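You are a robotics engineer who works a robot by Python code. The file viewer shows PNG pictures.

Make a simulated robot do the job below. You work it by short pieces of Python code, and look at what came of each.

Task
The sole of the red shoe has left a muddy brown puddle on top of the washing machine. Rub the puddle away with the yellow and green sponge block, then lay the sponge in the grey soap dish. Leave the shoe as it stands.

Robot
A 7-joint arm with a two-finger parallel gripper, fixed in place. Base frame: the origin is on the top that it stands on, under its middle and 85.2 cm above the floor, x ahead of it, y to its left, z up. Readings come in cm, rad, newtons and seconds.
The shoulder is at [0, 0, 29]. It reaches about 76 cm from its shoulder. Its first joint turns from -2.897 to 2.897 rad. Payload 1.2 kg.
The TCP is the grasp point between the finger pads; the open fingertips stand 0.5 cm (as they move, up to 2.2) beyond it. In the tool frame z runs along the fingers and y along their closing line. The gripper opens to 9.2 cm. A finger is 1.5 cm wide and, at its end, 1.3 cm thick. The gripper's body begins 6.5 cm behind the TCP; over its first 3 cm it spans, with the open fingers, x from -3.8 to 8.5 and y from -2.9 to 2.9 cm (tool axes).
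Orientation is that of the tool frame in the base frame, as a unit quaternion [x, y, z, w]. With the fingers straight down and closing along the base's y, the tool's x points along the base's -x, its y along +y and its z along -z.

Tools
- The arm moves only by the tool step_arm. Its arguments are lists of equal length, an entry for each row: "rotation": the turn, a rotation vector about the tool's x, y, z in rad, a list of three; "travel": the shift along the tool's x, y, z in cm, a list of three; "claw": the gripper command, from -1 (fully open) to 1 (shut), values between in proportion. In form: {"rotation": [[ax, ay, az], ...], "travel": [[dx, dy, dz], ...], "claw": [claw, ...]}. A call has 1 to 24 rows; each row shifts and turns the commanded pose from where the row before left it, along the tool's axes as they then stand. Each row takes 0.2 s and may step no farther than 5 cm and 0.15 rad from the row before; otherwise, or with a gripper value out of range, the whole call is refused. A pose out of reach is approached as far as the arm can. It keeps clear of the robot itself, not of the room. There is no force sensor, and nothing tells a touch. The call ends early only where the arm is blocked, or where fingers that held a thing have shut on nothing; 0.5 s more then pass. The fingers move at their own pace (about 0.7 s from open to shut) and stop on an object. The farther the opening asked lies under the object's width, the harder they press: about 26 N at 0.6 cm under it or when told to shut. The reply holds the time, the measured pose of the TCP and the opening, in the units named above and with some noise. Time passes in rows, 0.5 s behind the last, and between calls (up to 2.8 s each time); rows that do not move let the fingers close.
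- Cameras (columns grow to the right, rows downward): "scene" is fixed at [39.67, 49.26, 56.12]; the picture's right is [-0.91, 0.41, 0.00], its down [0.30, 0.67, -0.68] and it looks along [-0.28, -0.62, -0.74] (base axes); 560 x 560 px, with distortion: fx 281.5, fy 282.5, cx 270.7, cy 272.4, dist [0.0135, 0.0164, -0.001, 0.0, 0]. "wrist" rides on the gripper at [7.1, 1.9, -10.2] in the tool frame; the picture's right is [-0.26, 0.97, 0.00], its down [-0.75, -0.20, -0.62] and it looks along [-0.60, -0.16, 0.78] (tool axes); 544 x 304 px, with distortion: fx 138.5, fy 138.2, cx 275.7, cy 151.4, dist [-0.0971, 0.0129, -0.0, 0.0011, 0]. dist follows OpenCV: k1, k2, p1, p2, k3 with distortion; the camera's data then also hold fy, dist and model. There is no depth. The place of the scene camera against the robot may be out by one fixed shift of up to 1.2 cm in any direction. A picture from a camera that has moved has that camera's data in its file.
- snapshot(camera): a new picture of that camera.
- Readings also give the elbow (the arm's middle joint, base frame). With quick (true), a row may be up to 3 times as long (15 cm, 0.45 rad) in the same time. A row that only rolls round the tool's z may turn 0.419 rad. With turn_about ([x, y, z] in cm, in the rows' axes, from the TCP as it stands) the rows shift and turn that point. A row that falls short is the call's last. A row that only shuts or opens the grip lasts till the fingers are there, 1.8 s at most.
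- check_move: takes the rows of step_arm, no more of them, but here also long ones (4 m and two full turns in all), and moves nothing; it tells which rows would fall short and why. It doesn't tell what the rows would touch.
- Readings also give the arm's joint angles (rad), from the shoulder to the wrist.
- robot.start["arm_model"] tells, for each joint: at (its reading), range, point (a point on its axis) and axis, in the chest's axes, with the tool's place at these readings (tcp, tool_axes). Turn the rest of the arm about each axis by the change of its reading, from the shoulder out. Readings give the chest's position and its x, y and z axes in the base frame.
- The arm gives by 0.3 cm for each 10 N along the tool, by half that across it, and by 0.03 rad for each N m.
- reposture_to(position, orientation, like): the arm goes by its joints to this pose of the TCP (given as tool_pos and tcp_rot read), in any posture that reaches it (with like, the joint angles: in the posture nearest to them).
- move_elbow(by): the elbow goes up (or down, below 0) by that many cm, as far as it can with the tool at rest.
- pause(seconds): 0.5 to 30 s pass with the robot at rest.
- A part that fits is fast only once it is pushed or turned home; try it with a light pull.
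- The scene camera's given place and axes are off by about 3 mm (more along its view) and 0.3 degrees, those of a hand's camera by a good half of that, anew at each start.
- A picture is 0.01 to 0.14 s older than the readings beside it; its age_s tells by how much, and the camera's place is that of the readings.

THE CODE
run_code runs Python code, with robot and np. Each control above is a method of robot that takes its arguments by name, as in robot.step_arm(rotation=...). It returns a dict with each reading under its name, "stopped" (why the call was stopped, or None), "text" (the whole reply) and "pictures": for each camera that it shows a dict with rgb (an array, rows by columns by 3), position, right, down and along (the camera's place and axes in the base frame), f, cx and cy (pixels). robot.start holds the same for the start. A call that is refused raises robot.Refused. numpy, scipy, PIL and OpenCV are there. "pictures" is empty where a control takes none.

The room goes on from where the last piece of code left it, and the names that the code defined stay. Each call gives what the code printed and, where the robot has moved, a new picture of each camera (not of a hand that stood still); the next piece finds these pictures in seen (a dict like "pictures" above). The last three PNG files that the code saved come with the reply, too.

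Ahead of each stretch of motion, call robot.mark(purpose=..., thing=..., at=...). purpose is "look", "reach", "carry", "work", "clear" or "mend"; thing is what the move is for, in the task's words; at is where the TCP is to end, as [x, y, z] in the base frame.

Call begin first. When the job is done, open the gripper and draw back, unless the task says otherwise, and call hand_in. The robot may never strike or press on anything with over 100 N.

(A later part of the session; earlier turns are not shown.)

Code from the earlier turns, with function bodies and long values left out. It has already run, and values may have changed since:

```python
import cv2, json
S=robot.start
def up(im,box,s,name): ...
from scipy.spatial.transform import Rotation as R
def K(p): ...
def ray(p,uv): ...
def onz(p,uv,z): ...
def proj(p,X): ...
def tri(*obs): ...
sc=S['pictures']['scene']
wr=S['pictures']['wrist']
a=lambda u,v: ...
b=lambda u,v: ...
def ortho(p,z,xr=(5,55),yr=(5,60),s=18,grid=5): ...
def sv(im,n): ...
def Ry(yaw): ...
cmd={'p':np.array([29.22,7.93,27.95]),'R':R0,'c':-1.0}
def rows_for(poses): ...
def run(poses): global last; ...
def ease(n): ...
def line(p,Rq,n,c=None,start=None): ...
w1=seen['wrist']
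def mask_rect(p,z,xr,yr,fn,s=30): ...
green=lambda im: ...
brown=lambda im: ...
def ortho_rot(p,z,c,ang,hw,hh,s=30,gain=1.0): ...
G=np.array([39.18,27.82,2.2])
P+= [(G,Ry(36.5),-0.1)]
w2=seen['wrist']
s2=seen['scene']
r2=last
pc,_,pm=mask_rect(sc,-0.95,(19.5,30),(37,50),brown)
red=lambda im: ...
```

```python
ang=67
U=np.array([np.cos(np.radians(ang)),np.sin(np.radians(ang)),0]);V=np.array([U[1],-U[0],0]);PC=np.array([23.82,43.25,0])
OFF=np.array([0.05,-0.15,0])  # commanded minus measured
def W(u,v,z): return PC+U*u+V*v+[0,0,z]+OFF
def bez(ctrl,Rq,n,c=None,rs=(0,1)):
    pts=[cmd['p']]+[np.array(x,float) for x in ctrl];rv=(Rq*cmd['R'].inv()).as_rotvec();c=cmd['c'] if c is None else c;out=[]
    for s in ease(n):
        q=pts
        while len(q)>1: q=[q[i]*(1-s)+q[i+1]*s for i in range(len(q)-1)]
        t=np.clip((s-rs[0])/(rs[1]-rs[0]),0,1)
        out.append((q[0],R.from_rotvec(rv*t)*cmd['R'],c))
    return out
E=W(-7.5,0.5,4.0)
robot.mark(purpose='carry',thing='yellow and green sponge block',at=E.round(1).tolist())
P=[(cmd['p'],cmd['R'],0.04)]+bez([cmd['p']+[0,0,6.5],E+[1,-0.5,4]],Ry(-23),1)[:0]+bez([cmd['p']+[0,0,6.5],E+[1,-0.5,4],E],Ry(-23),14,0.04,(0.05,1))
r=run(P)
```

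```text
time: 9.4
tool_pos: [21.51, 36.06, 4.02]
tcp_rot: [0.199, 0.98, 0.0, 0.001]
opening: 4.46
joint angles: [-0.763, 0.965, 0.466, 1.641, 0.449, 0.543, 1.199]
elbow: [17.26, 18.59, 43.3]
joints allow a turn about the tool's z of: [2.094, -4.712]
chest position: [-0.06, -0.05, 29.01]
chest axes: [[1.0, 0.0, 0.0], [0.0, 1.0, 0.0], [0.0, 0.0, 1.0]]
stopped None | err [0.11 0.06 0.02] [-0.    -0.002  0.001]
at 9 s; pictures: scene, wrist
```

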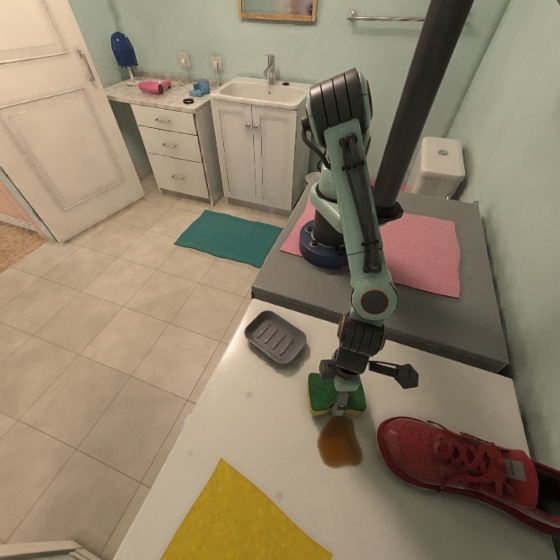

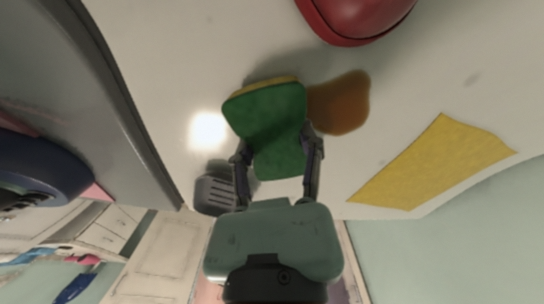

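```python
w3=seen['wrist'];s3=seen['scene'];r3=last
up(w3['rgb'],(200,0,430,200),5,'a.png')
up(s3['rgb'],(290,350,430,480),7,'b.png')
sv(np.vstack([np.hstack([ortho_rot(p,z,PC[:2],-23,10,8,22,1.3) for z in (-0.95,1,2.4)]) for p in (s3,w3)]),'c.png')
for zs in (0,1,2,3):
  for p in (s3,w3):
    shc,_,_=mask_rect(p,zs,(12,23),(41,58),red);e=shc-PC[:2];i=(e@V[:2]).argmax();print(zs,(e@V[:2]).max().round(2),(e[i]@U[:2]).round(1))
```

```text
0 -6.5 0.7
0 -4.87 1.4
1 -6.15 0.9
1 -4.97 1.0
2 -5.83 1.1
2 -5.07 0.5
3 -5.49 1.3
3 -5.18 -0.0
at 9 s; pictures: a.png, b.png, c.png
```

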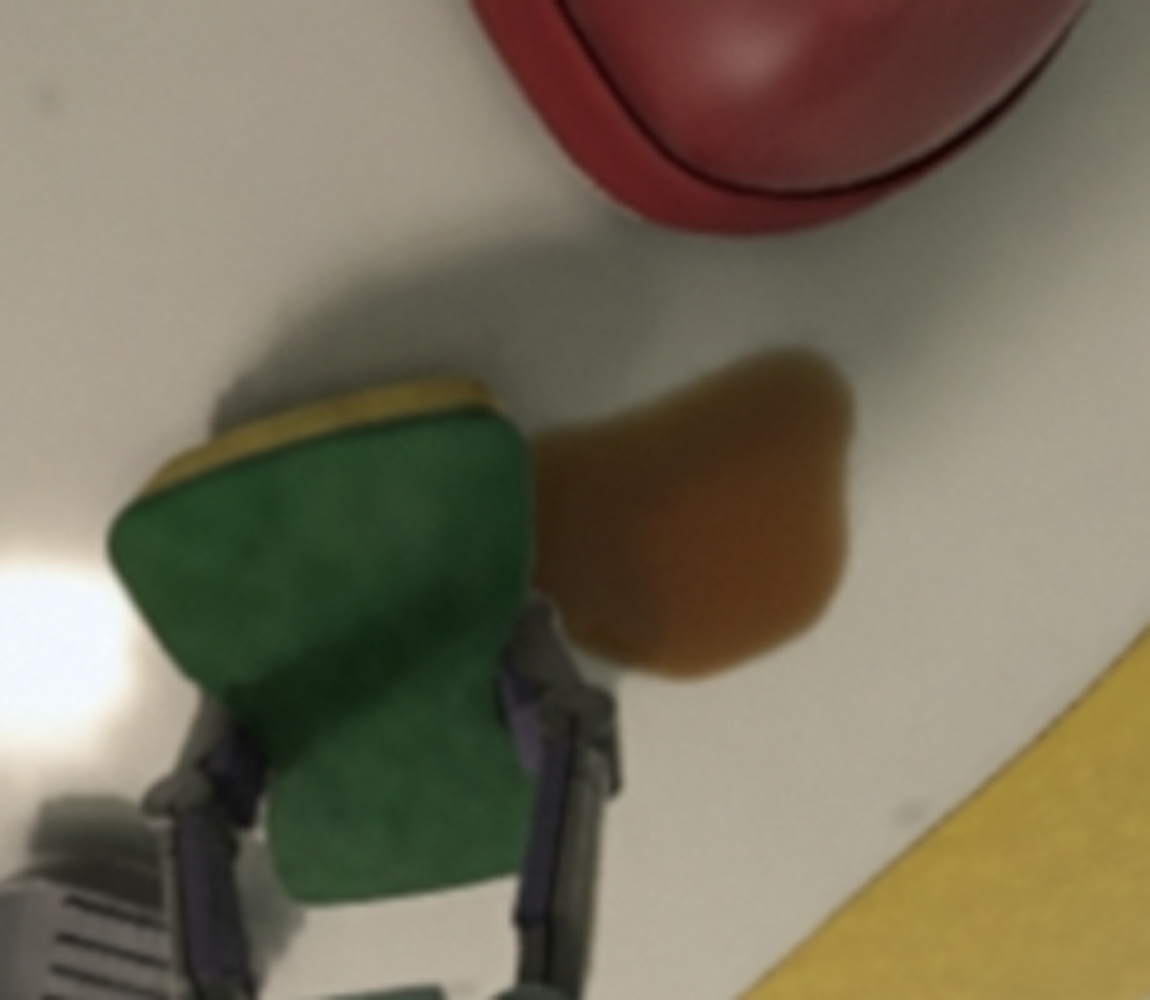

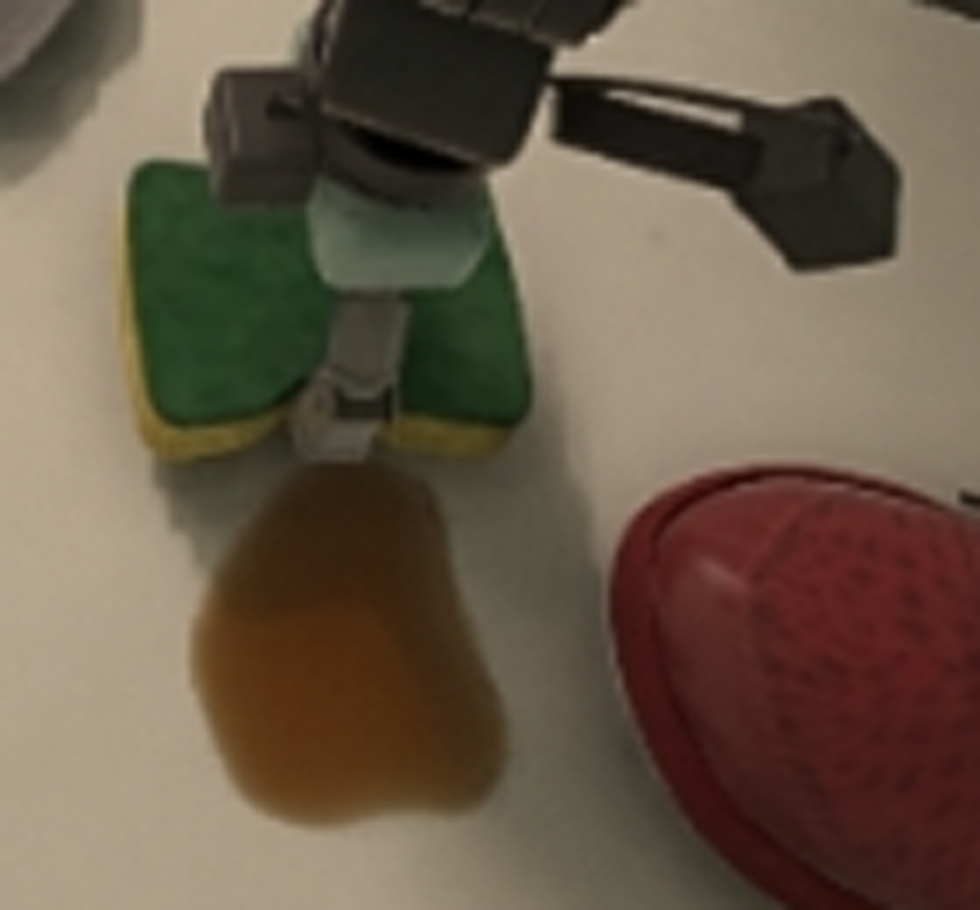

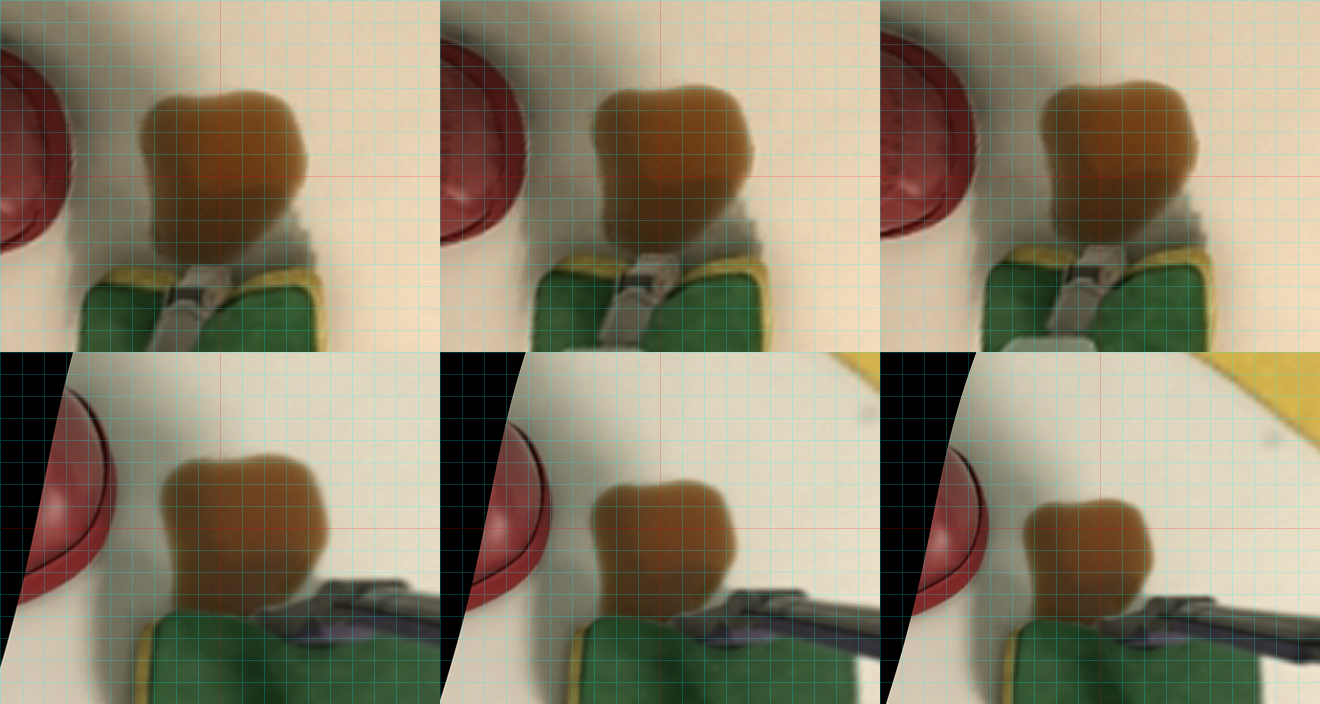

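```python
q=robot.snapshot(camera='wrist');w3b=q['pictures']['wrist'];print(q['text'])
for p in (w2,w3,w3b): print({k:v for k,v in p.items() if k in('position','right','down','along','age_s')})
sv(np.vstack([np.hstack([ortho_rot(p,-0.95,PC[:2],-23,10,8,22,1.3) for p in ps]) for ps in ((sc,wr,w1),(w2,w3,w3b))]),'c.png')
sv(np.hstack([ortho(p,-0.95,(12,55),(10,60),15) for p in (sc,w3b)]),'a.png')
```

```text
taken
{'position': array([32.33, 25.2 , 12.52]), 'right': array([-0.3635,  0.9315, -0.0023]), 'down': array([0.7243, 0.2842, 0.6283]), 'along': array([ 0.5859,  0.2267, -0.778 ]), 'age_s': 0.102}
{'position': array([15.74, 40.46, 14.13]), 'right': array([0.6163, 0.7875, 0.001 ]), 'down': array([ 0.6139, -0.4813,  0.6256]), 'along': array([ 0.4932, -0.385 , -0.7801]), 'age_s': 0.084}
{'position': array([15.74, 40.46, 14.13]), 'right': array([0.6163, 0.7875, 0.001 ]), 'down': array([ 0.6139, -0.4813,  0.6256]), 'along': array([ 0.4932, -0.385 , -0.7801]), 'age_s': 0.084}
at 9 s; pictures: c.png, a.png
```

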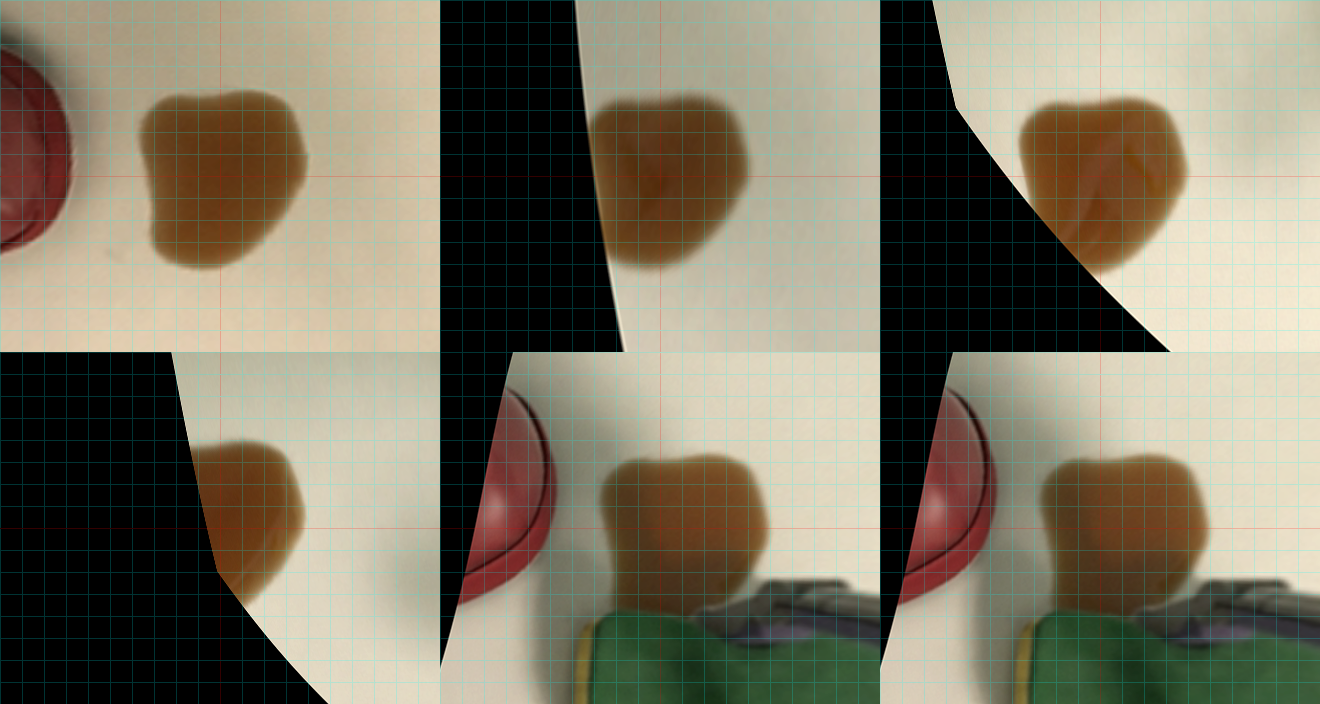

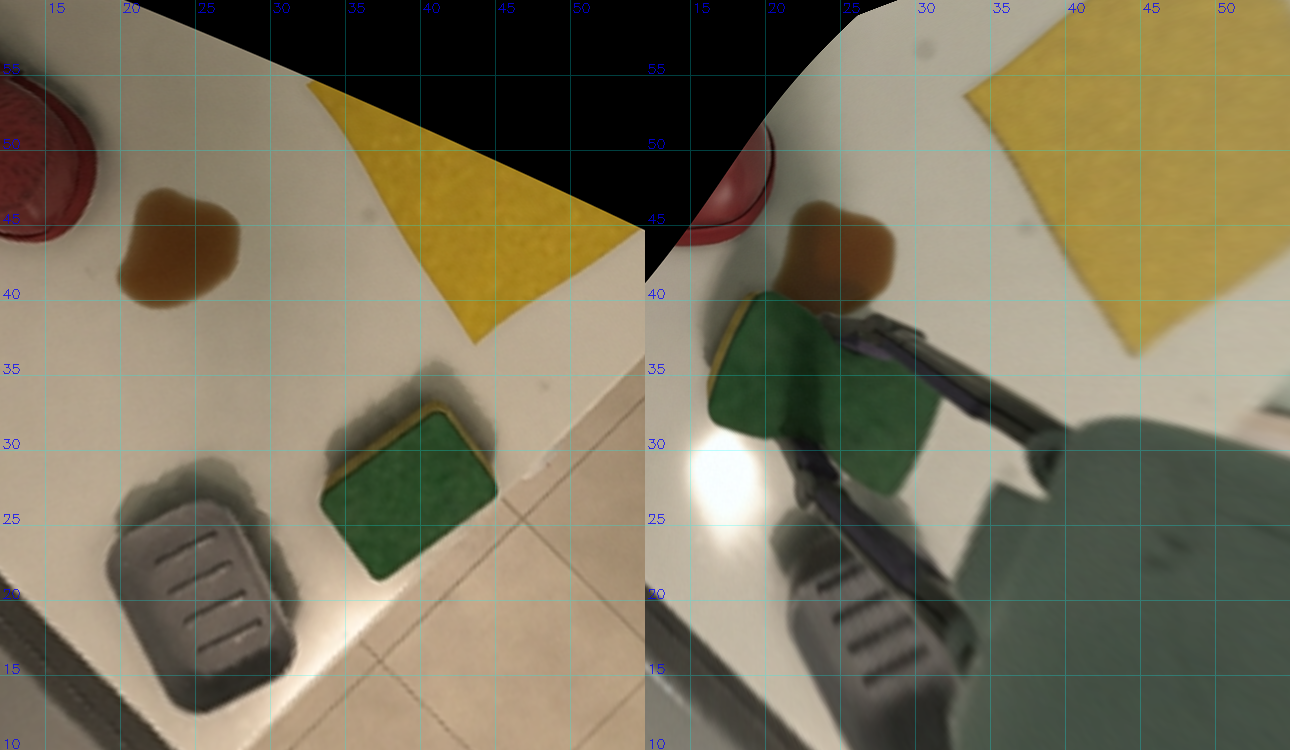

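```python
am=S['arm_model']
def fk(q):
    p=np.array(am['tcp'],float);A=np.array(am['tool_axes'],float)
    for i in range(6,-1,-1):
        Rr=R.from_rotvec(np.array(am['axis'][i])*(q[i]-am['at'][i]));o=np.array(am['point'][i]);p=o+Rr.apply(p-o);A=Rr.apply(A)
    return p+[0,0,29]
for rr in (S,r2,r3): print(fk(rr['joint angles']).round(2),rr['tool_pos'])
print({k:v for k,v in q.items() if k!='pictures'})
def overlay(p,rr,box,s):
    Rt=R.from_quat(rr['tcp_rot']);x0,y0,x1,y1=box
    im=cv2.resize(p['rgb'][y0:y1,x0:x1],None,fx=s,fy=s,interpolation=cv2.INTER_CUBIC);im=np.clip(im*1.4,0,255).astype('uint8');h=rr['opening']/2
    zt=0.5 if h>4.4 else 1.8
    for X in [[x,y,zt] for x in(-.75,.75) for y in (h,h+1.3,-h,-h-1.3)]+[[7.1,1.9,-10.2],[0,0,-6.5],[0,0,-12.6],[0,0,-19.6],[0,2.9,-6.5]]:
        u=proj(p,np.array(rr['tool_pos'])+Rt.apply(X))[0];cv2.circle(im,tuple(((u-[x0,y0]+.5)*s).astype(int)),2,(255,0,0),-1)
    return im
sv(np.hstack([overlay(sc,S,(170,90,300,230),4),overlay(s2,r2,(170,300,300,440),4),overlay(s3,r3,(295,290,425,430),4)]),'a.png')
sv(np.vstack([np.hstack([ortho_rot(p,z,r3['tool_pos'][:2],-23,7,6,30,1.3) for z in (3.2,3.6,4.0)]) for p in (s3,w3)]),'c.png')
```

```text
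[29.24  7.99 27.99] [29.17, 7.9, 27.93]
[39.14 27.93  2.36] [39.19, 28.01, 2.34]
[21.51 36.    3.95] [21.51, 36.06, 4.02]
{'stopped': None, 'text': 'taken', 'taken': ''}
at 9 s; pictures: a.png, c.png
```

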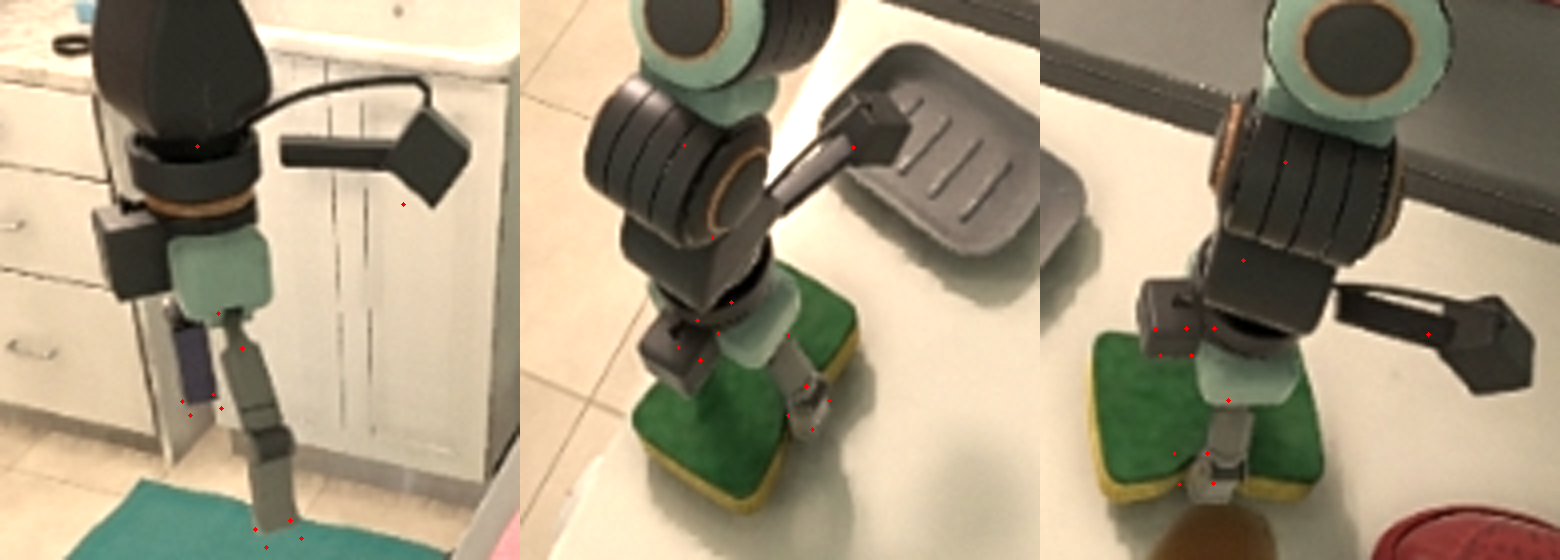

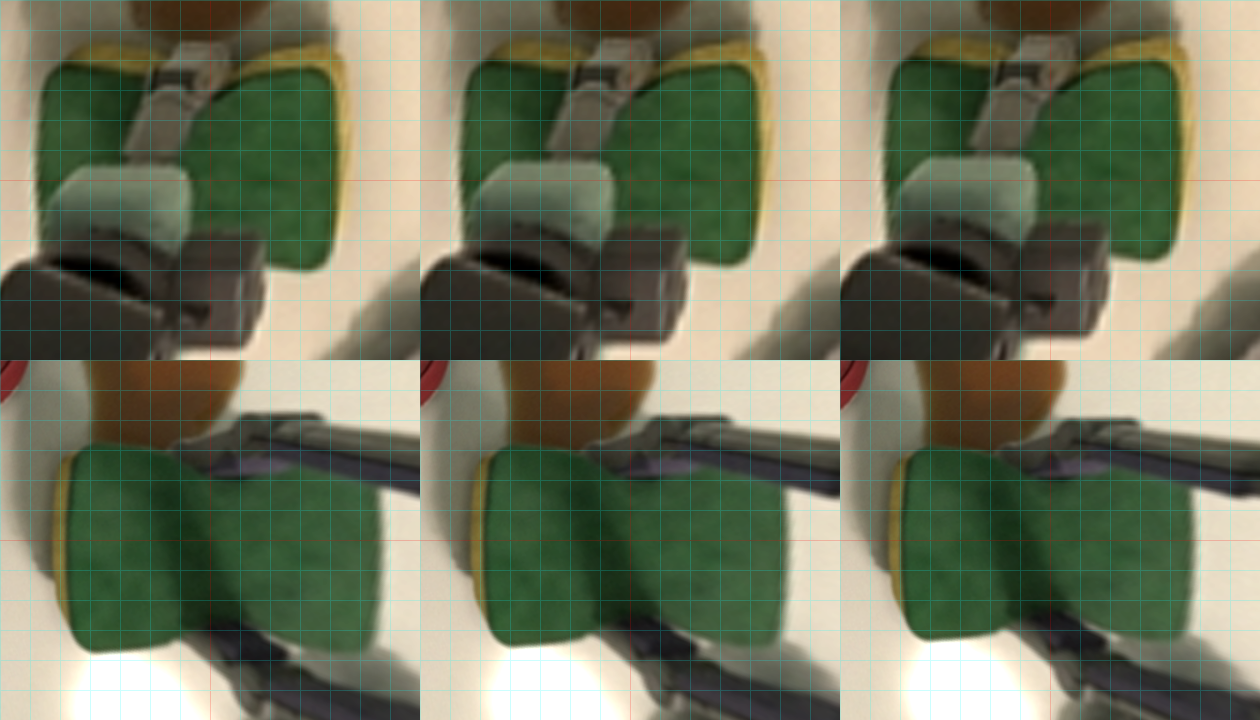

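```python
YW=Ry(-23);ZW=1.8
E=W(4.2,1.2,ZW)
robot.mark(purpose='work',thing='muddy brown puddle',at=E.round(1).tolist())
P=line(W(-7.2,1.2,ZW),YW,4)
P+=line(E,YW,11,start=P[-1])
print(robot.check_move(**rows_for(P))['text'])
r=run(P)
def show(r):
    pw=r['pictures'].get('wrist') or robot.snapshot(camera='wrist')['pictures']['wrist'];ps=r['pictures'].get('scene') or robot.snapshot(camera='scene')['pictures']['scene']
    up(pw['rgb'],(130,0,430,220),4,'a.png');up(ps['rgb'],(280,360,430,510),6,'b.png')
    sv(np.hstack([ortho_rot(p,-0.95,PC[:2],-23,10,12,25,1.2) for p in (ps,pw)]),'c.png')
show(r)
```

```text
every row is in reach
time: 12.8
tool_pos: [26.57, 46.41, 2.35]
tcp_rot: [0.199, 0.98, -0.002, 0.001]
opening: 4.56
joint angles: [-1.016, 1.363, 0.243, 0.716, 0.473, 1.023, 1.056]
elbow: [14.5, 24.97, 32.08]
joints allow a turn about the tool's z of: [2.443, -5.236]
chest position: [-0.06, -0.05, 29.01]
chest axes: [[1.0, 0.0, 0.0001], [0.0, 1.0, 0.0001], [-0.0001, -0.0001, 1.0]]
stopped None | err [-0.05 -0.09  0.55] [-0.004 -0.001  0.001]
at 13 s; pictures: scene, wrist, a.png, b.png, c.png
```

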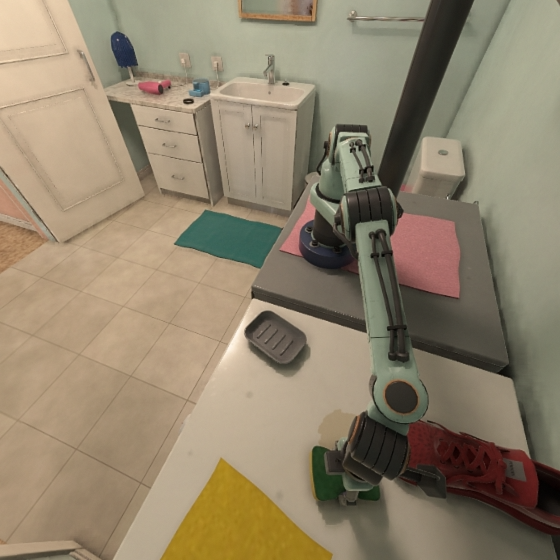

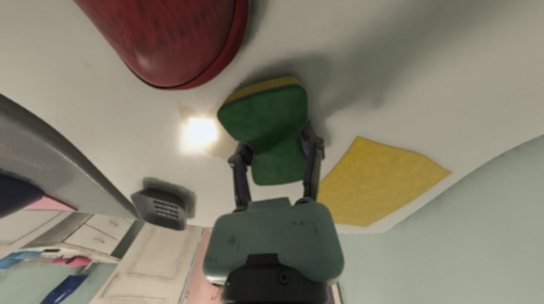

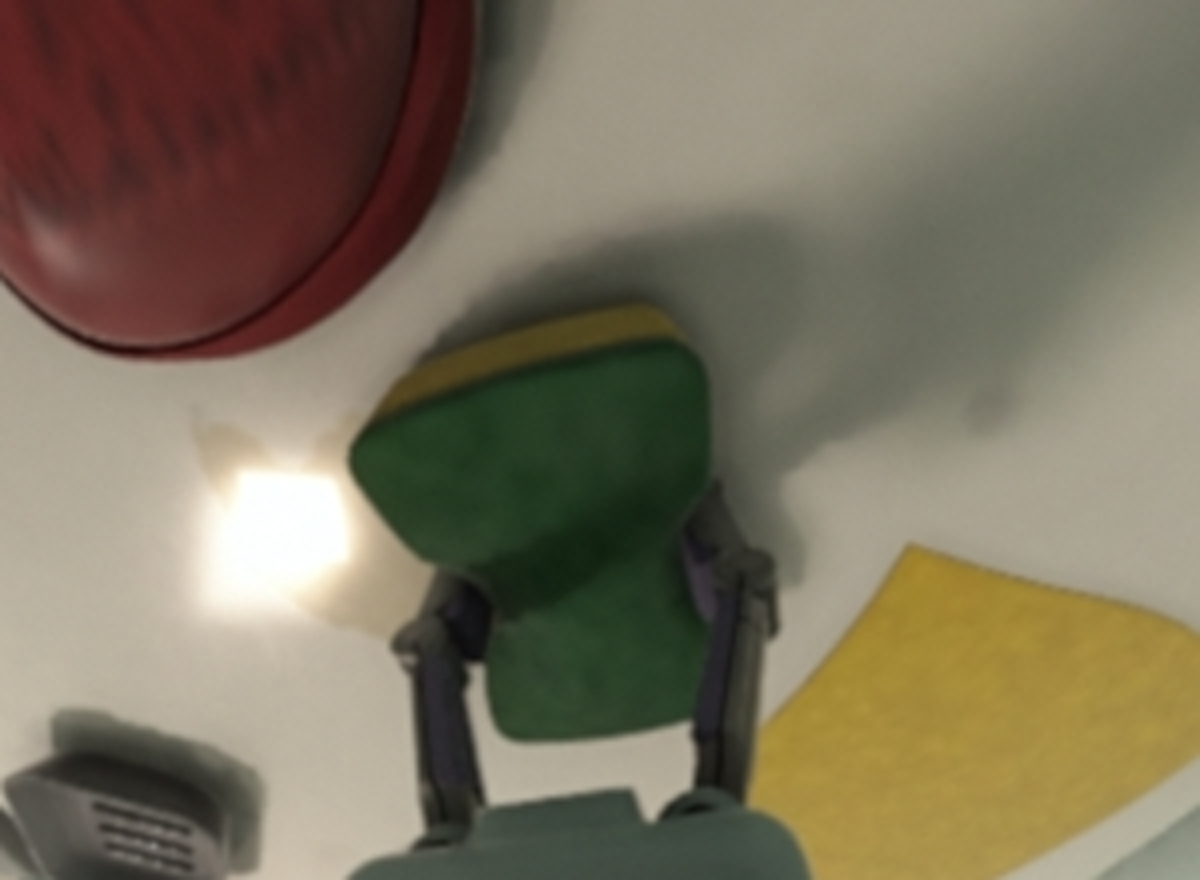

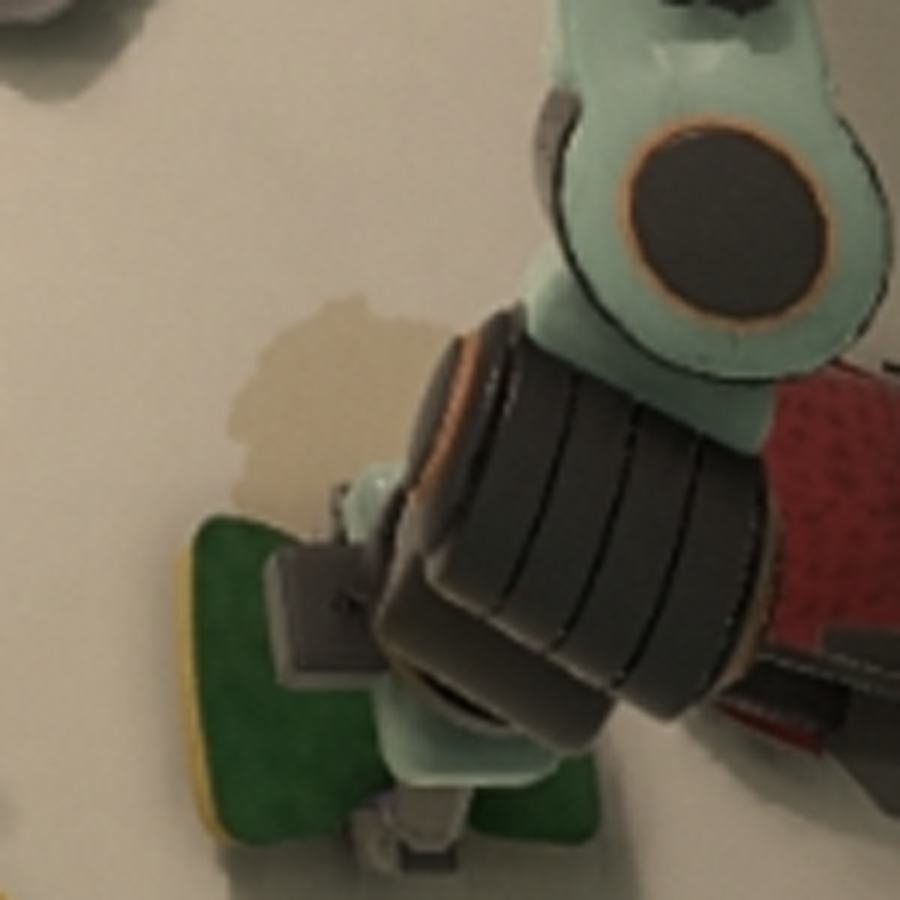

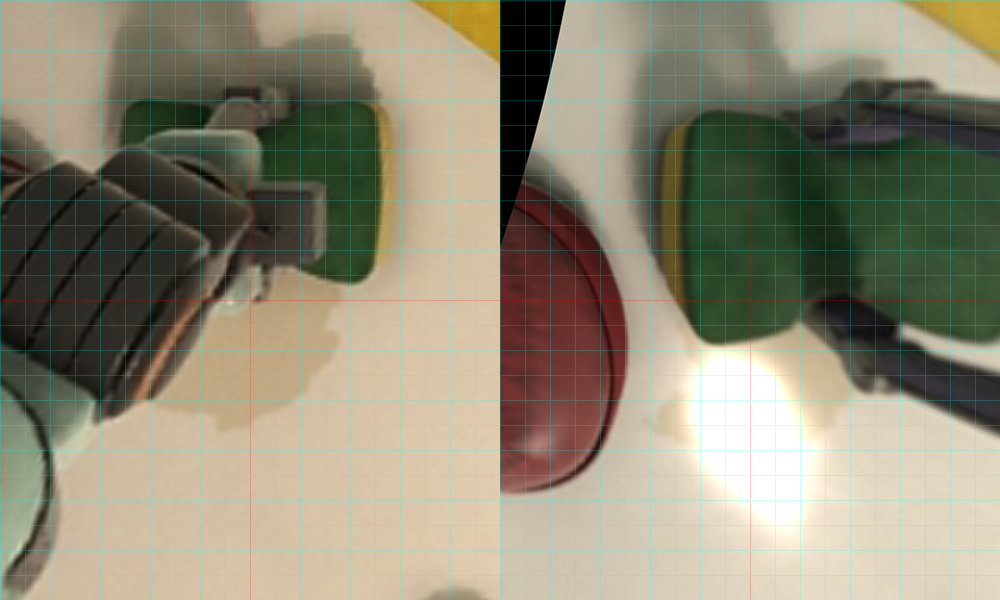

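```python
def stroke(u0,v0,u1,v1,n,z=None,vf=None):
    z=ZW if z is None else z
    return [(W(u0+(u1-u0)*s,(vf(u0+(u1-u0)*s) if vf else v0+(v1-v0)*s),z),YW,cmd['c']) for s in ease(n)]
E=W(-9.5,0.3,ZW)
robot.mark(purpose='work',thing='muddy brown puddle',at=E.round(1).tolist())
r=run(stroke(4.2,1.2,-9.5,0.3,12));show(r)
```

```text
time: 15.7
tool_pos: [20.74, 34.52, 2.12]
tcp_rot: [0.198, 0.98, 0.004, 0.002]
opening: 4.49
joint angles: [-0.735, 0.986, 0.483, 1.723, 0.443, 0.44, 1.213]
elbow: [17.97, 18.21, 42.93]
joints allow a turn about the tool's z of: [2.094, -4.538]
chest position: [-0.06, -0.05, 29.01]
chest axes: [[1.0, 0.0, 0.0], [0.0, 1.0, 0.0001], [0.0, -0.0001, 1.0]]
stopped None | err [0.31 0.28 0.32] [ 0.007 -0.006  0.003]
at 16 s; pictures: scene, wrist, a.png, b.png, c.png
```

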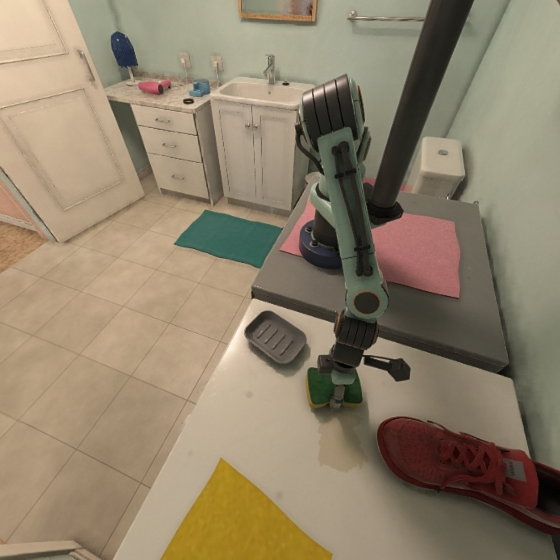

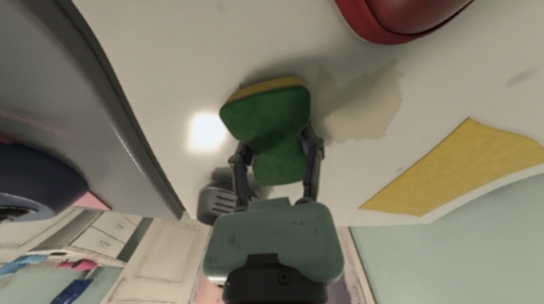

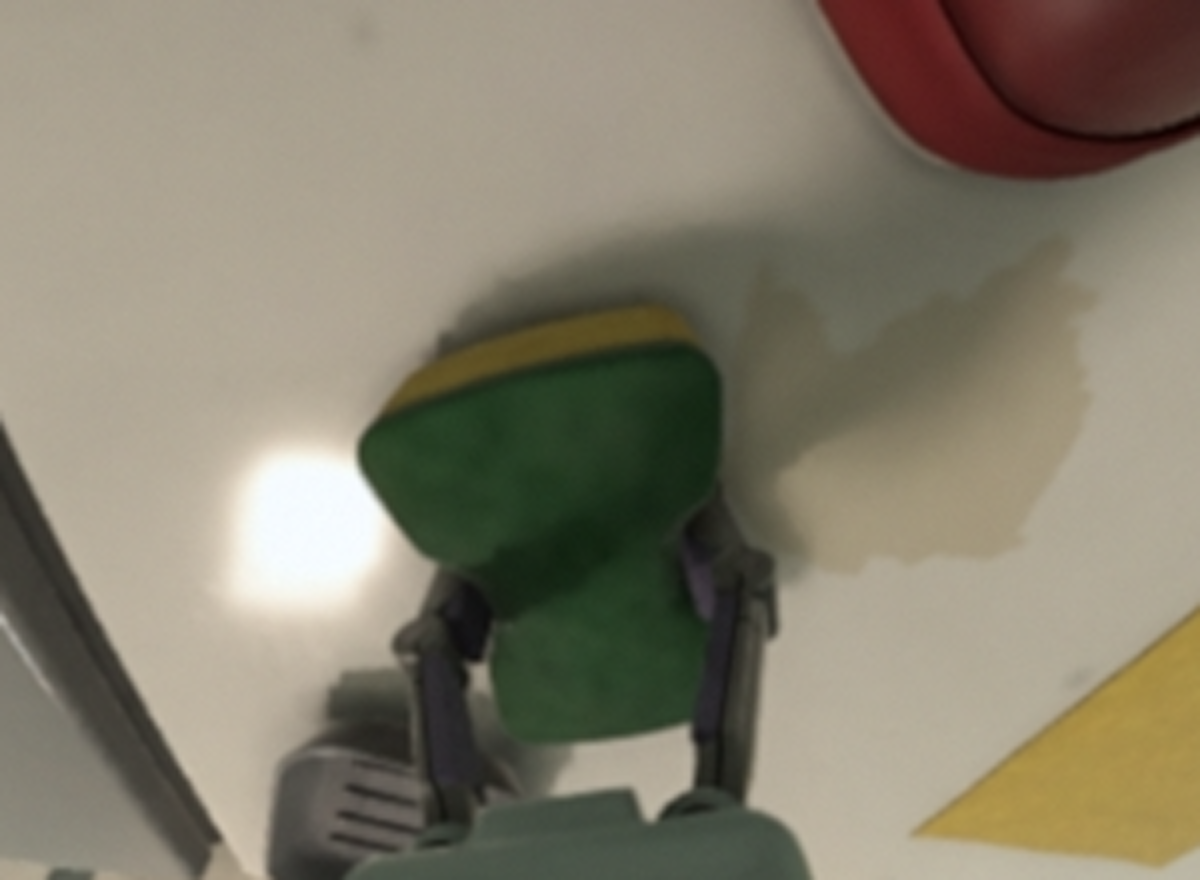

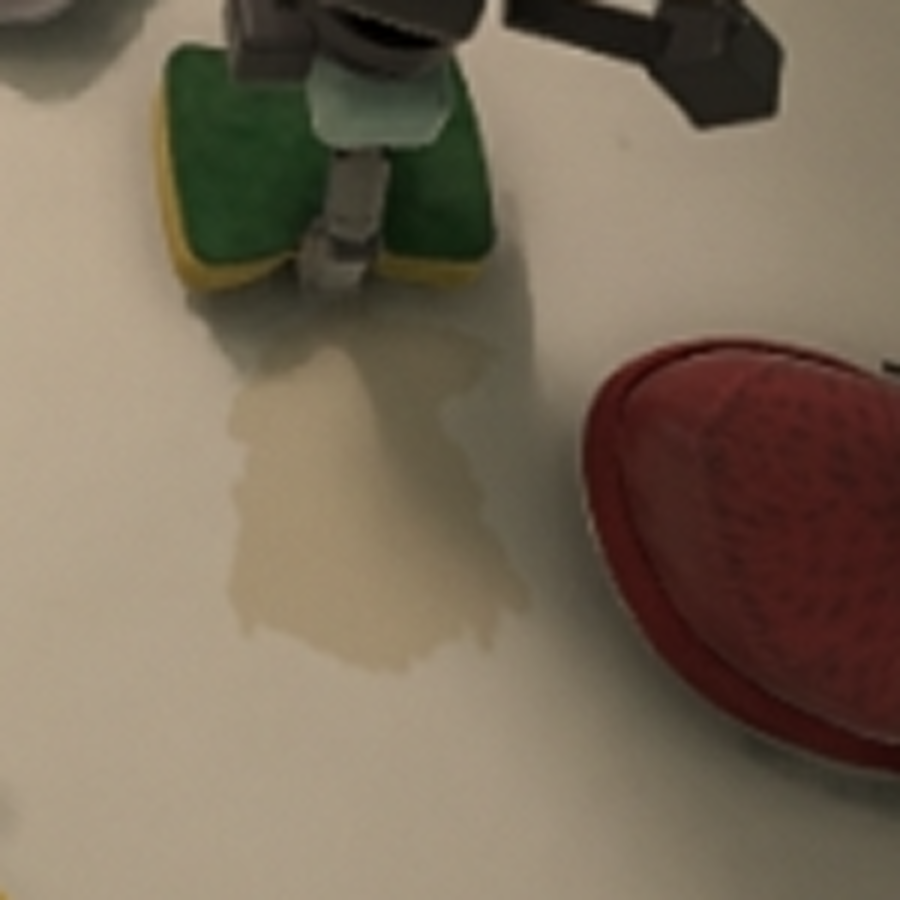

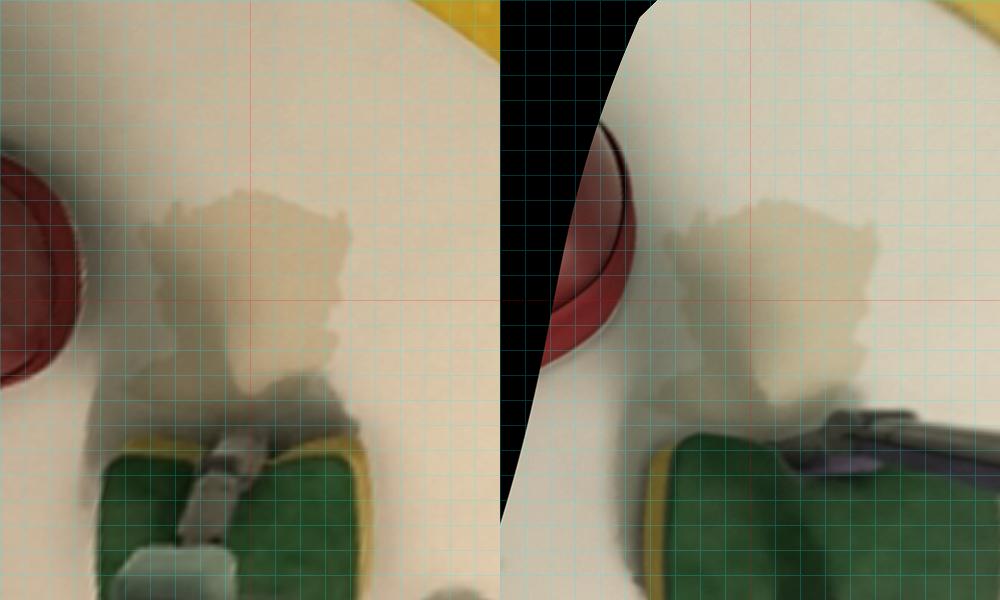

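```python
hist=[seen]
def raw_rot(p,z,c,ang,hw,hh,s):
    u=np.array([np.cos(np.radians(ang)),np.sin(np.radians(ang))]);v=np.array([-u[1],u[0]])
    A,B=np.meshgrid(np.arange(-hw,hw,1/s),np.arange(hh,-hh,-1/s))
    P=np.stack([c[0]+A*u[0]+B*v[0],c[1]+A*u[1]+B*v[1],np.full(A.shape,z)],-1).reshape(-1,3)
    uv=proj(p,P).reshape(*A.shape,2).astype('f')
    return cv2.remap(p['rgb'].astype('f'),uv[...,0],uv[...,1],cv2.INTER_LINEAR),A,B
def tint(p):
    im,A,B=raw_rot(p,-0.95,PC[:2],-23,10,12,25);im=cv2.GaussianBlur(im,(0,0),3)+1
    t=np.log(im[...,1]/im[...,2])*1.0+0.15*np.log(im[...,0]/im[...,1])
    bg=np.median(t[(A>6.5)&(abs(B)<4)]);print('tint',round(float(np.median(t[(A>1)&(A<3)&(B>0)&(B<2.5)])-bg),4))
    o=cv2.applyColorMap(np.clip((t-bg+0.02)/0.12*255,0,255).astype('uint8'),cv2.COLORMAP_VIRIDIS)[...,::-1].copy()
    for k in range(0,600,50): o[k,::4]=255
    for k in range(0,500,50): o[::4,k]=255
    return o
def show2(pics):
    ps,pw=pics['scene'],pics['wrist']
    up(pw['rgb'],(130,0,430,220),3,'a.png')
    sv(np.hstack([ortho_rot(p,-0.95,PC[:2],-23,10,12,25,1.2) for p in (ps,pw)]),'b.png')
    sv(np.hstack([tint(ps),tint(pw)]),'c.png')
tint(seen['scene']);tint(seen['wrist'])
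E=W(-9.0,0.5,ZW)
robot.mark(purpose='work',thing='muddy brown puddle',at=E.round(1).tolist())
P=stroke(-9.5,0,4.6,0,12,vf=lambda u:np.interp(u,[-9.5,-6,-2,3.5,4.6],[0.3,0.1,0.4,0.4,0.8]))
P+=stroke(4.6,0,-9.0,0,12,vf=lambda u:np.interp(u,[-9,-5,3.5,4.6],[0.5,1.3,1.3,0.9]))
r=run(P);hist.append(r['pictures']);show2(r['pictures'])
```

```text
tint 0.0928
tint 0.0896
time: 20.8
tool_pos: [21.09, 34.79, 2.14]
tcp_rot: [0.198, 0.98, 0.003, 0.001]
opening: 4.49
joint angles: [-0.726, 0.997, 0.496, 1.7, 0.463, 0.452, 1.196]
elbow: [18.33, 18.19, 42.4]
joints allow a turn about the tool's z of: [2.094, -4.538]
chest position: [-0.06, -0.05, 29.01]
chest axes: [[1.0, 0.0, 0.0], [0.0, 1.0, 0.0001], [0.0, -0.0001, 1.0]]
stopped None | err [0.28 0.17 0.34] [ 0.005 -0.003  0.003]
Traceback (most recent call last):
  File "code16", line 27, in <module>
    r=run(P);hist.append(r['pictures']);show2(r['pictures'])
                                        ~~~~~^^^^^^^^^^^^^^^
  File "code16", line 18, in show2
    ps,pw=pics['scene'],pics['wrist']
          ~~~~^^^^^^^^^
KeyError: 'scene'
at 21 s; pictures: scene, wrist
```

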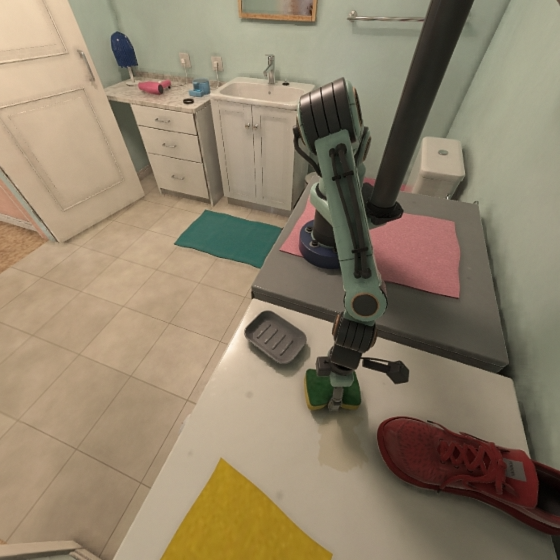

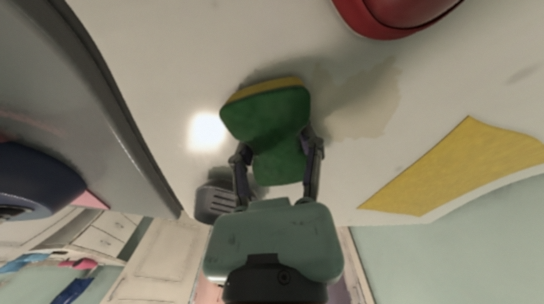

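```python
hist[-1]=seen;show2(seen)
def snap(): return {c:robot.snapshot(camera=c)['pictures'][c] for c in ('scene','wrist')}
```

```text
tint 0.0692
tint 0.0701
at 21 s; pictures: a.png, b.png, c.png
```

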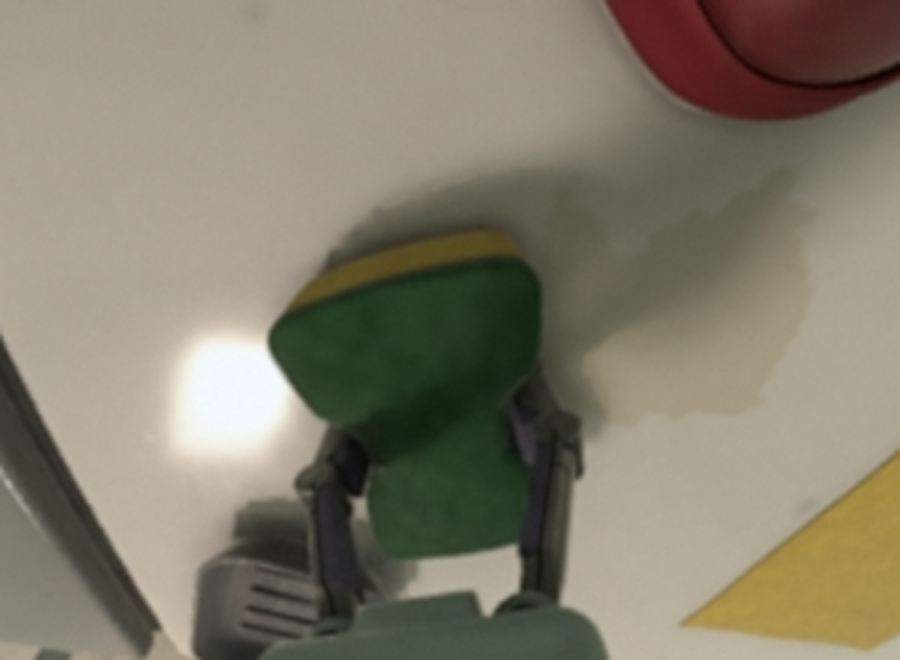

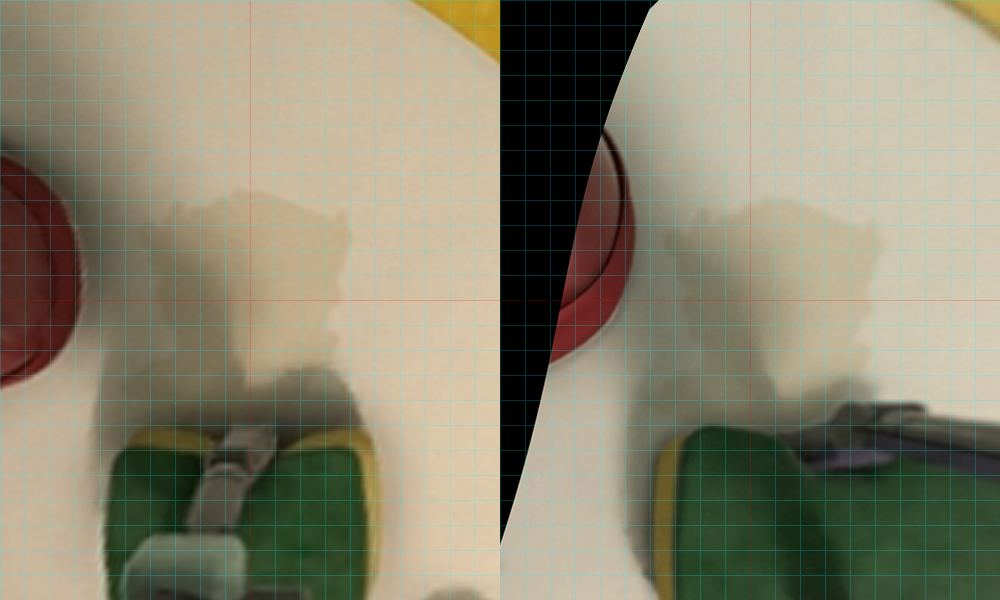

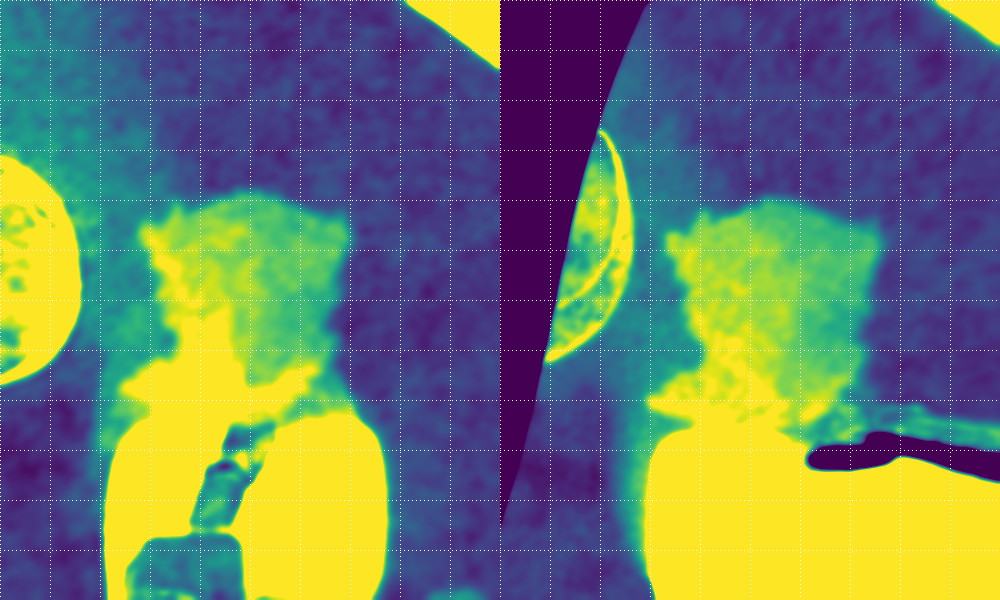

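```python
zf=lambda u:np.interp(u,[-9,4.6],[1.55,1.7])
def stroke(u0,u1,n,vf): return [(W(u,vf(u),zf(u)),YW,cmd['c']) for u in u0+(u1-u0)*ease(n)]
robot.mark(purpose='work',thing='muddy brown puddle',at=W(-9.5,0.5,1.6).round(1).tolist())
P=stroke(-9,4.8,11,lambda u:np.interp(u,[-9,-6,-2,3.5,4.8],[0.5,0.0,0.4,0.4,0.8]))
P+=stroke(4.8,-6.5,10,lambda u:np.interp(u,[-6.5,-4,3.5,4.8],[0.4,1.1,1.2,0.9]))
r=run(P)
P=stroke(-6.5,4.8,10,lambda u:np.interp(u,[-6.5,-5,-2,3.5,4.8],[0.3,0.0,0.4,0.4,0.8]))
P+=stroke(4.8,-9.5,12,lambda u:np.interp(u,[-9.5,-4,3.5,4.8],[0.5,1.1,1.2,0.9]))
r=run(P);hist.append(snap());show2(hist[-1])
```

```text
time: 25.4
tool_pos: [21.92, 37.11, 1.9]
tcp_rot: [0.2, 0.98, 0.005, 0.002]
opening: 4.56
joint angles: [-0.759, 1.051, 0.499, 1.569, 0.497, 0.511, 1.161]
elbow: [18.15, 19.05, 41.16]
joints allow a turn about the tool's z of: [2.269, -4.712]
chest position: [-0.06, -0.05, 29.01]
chest axes: [[1.0, 0.0, 0.0001], [0.0, 1.0, 0.0001], [-0.0001, -0.0001, 1.0]]
stopped None | err [0.22 0.15 0.32] [ 0.009 -0.006 -0.001]
time: 30.2
tool_pos: [20.78, 34.52, 1.84]
tcp_rot: [0.198, 0.98, 0.008, 0.002]
opening: 4.64
joint angles: [-0.698, 1.004, 0.538, 1.724, 0.49, 0.417, 1.189]
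elbow: [18.74, 17.76, 42.12]
joints allow a turn about the tool's z of: [2.094, -4.538]
chest position: [-0.06, -0.05, 29.01]
chest axes: [[1.0, 0.0, 0.0001], [0.0, 1.0, 0.0001], [-0.0001, -0.0001, 1.0]]
stopped None | err [0.16 0.36 0.29] [ 0.015 -0.007  0.003]
tint 0.0297
tint 0.03
at 30 s; pictures: scene, wrist, a.png, b.png, c.png
```

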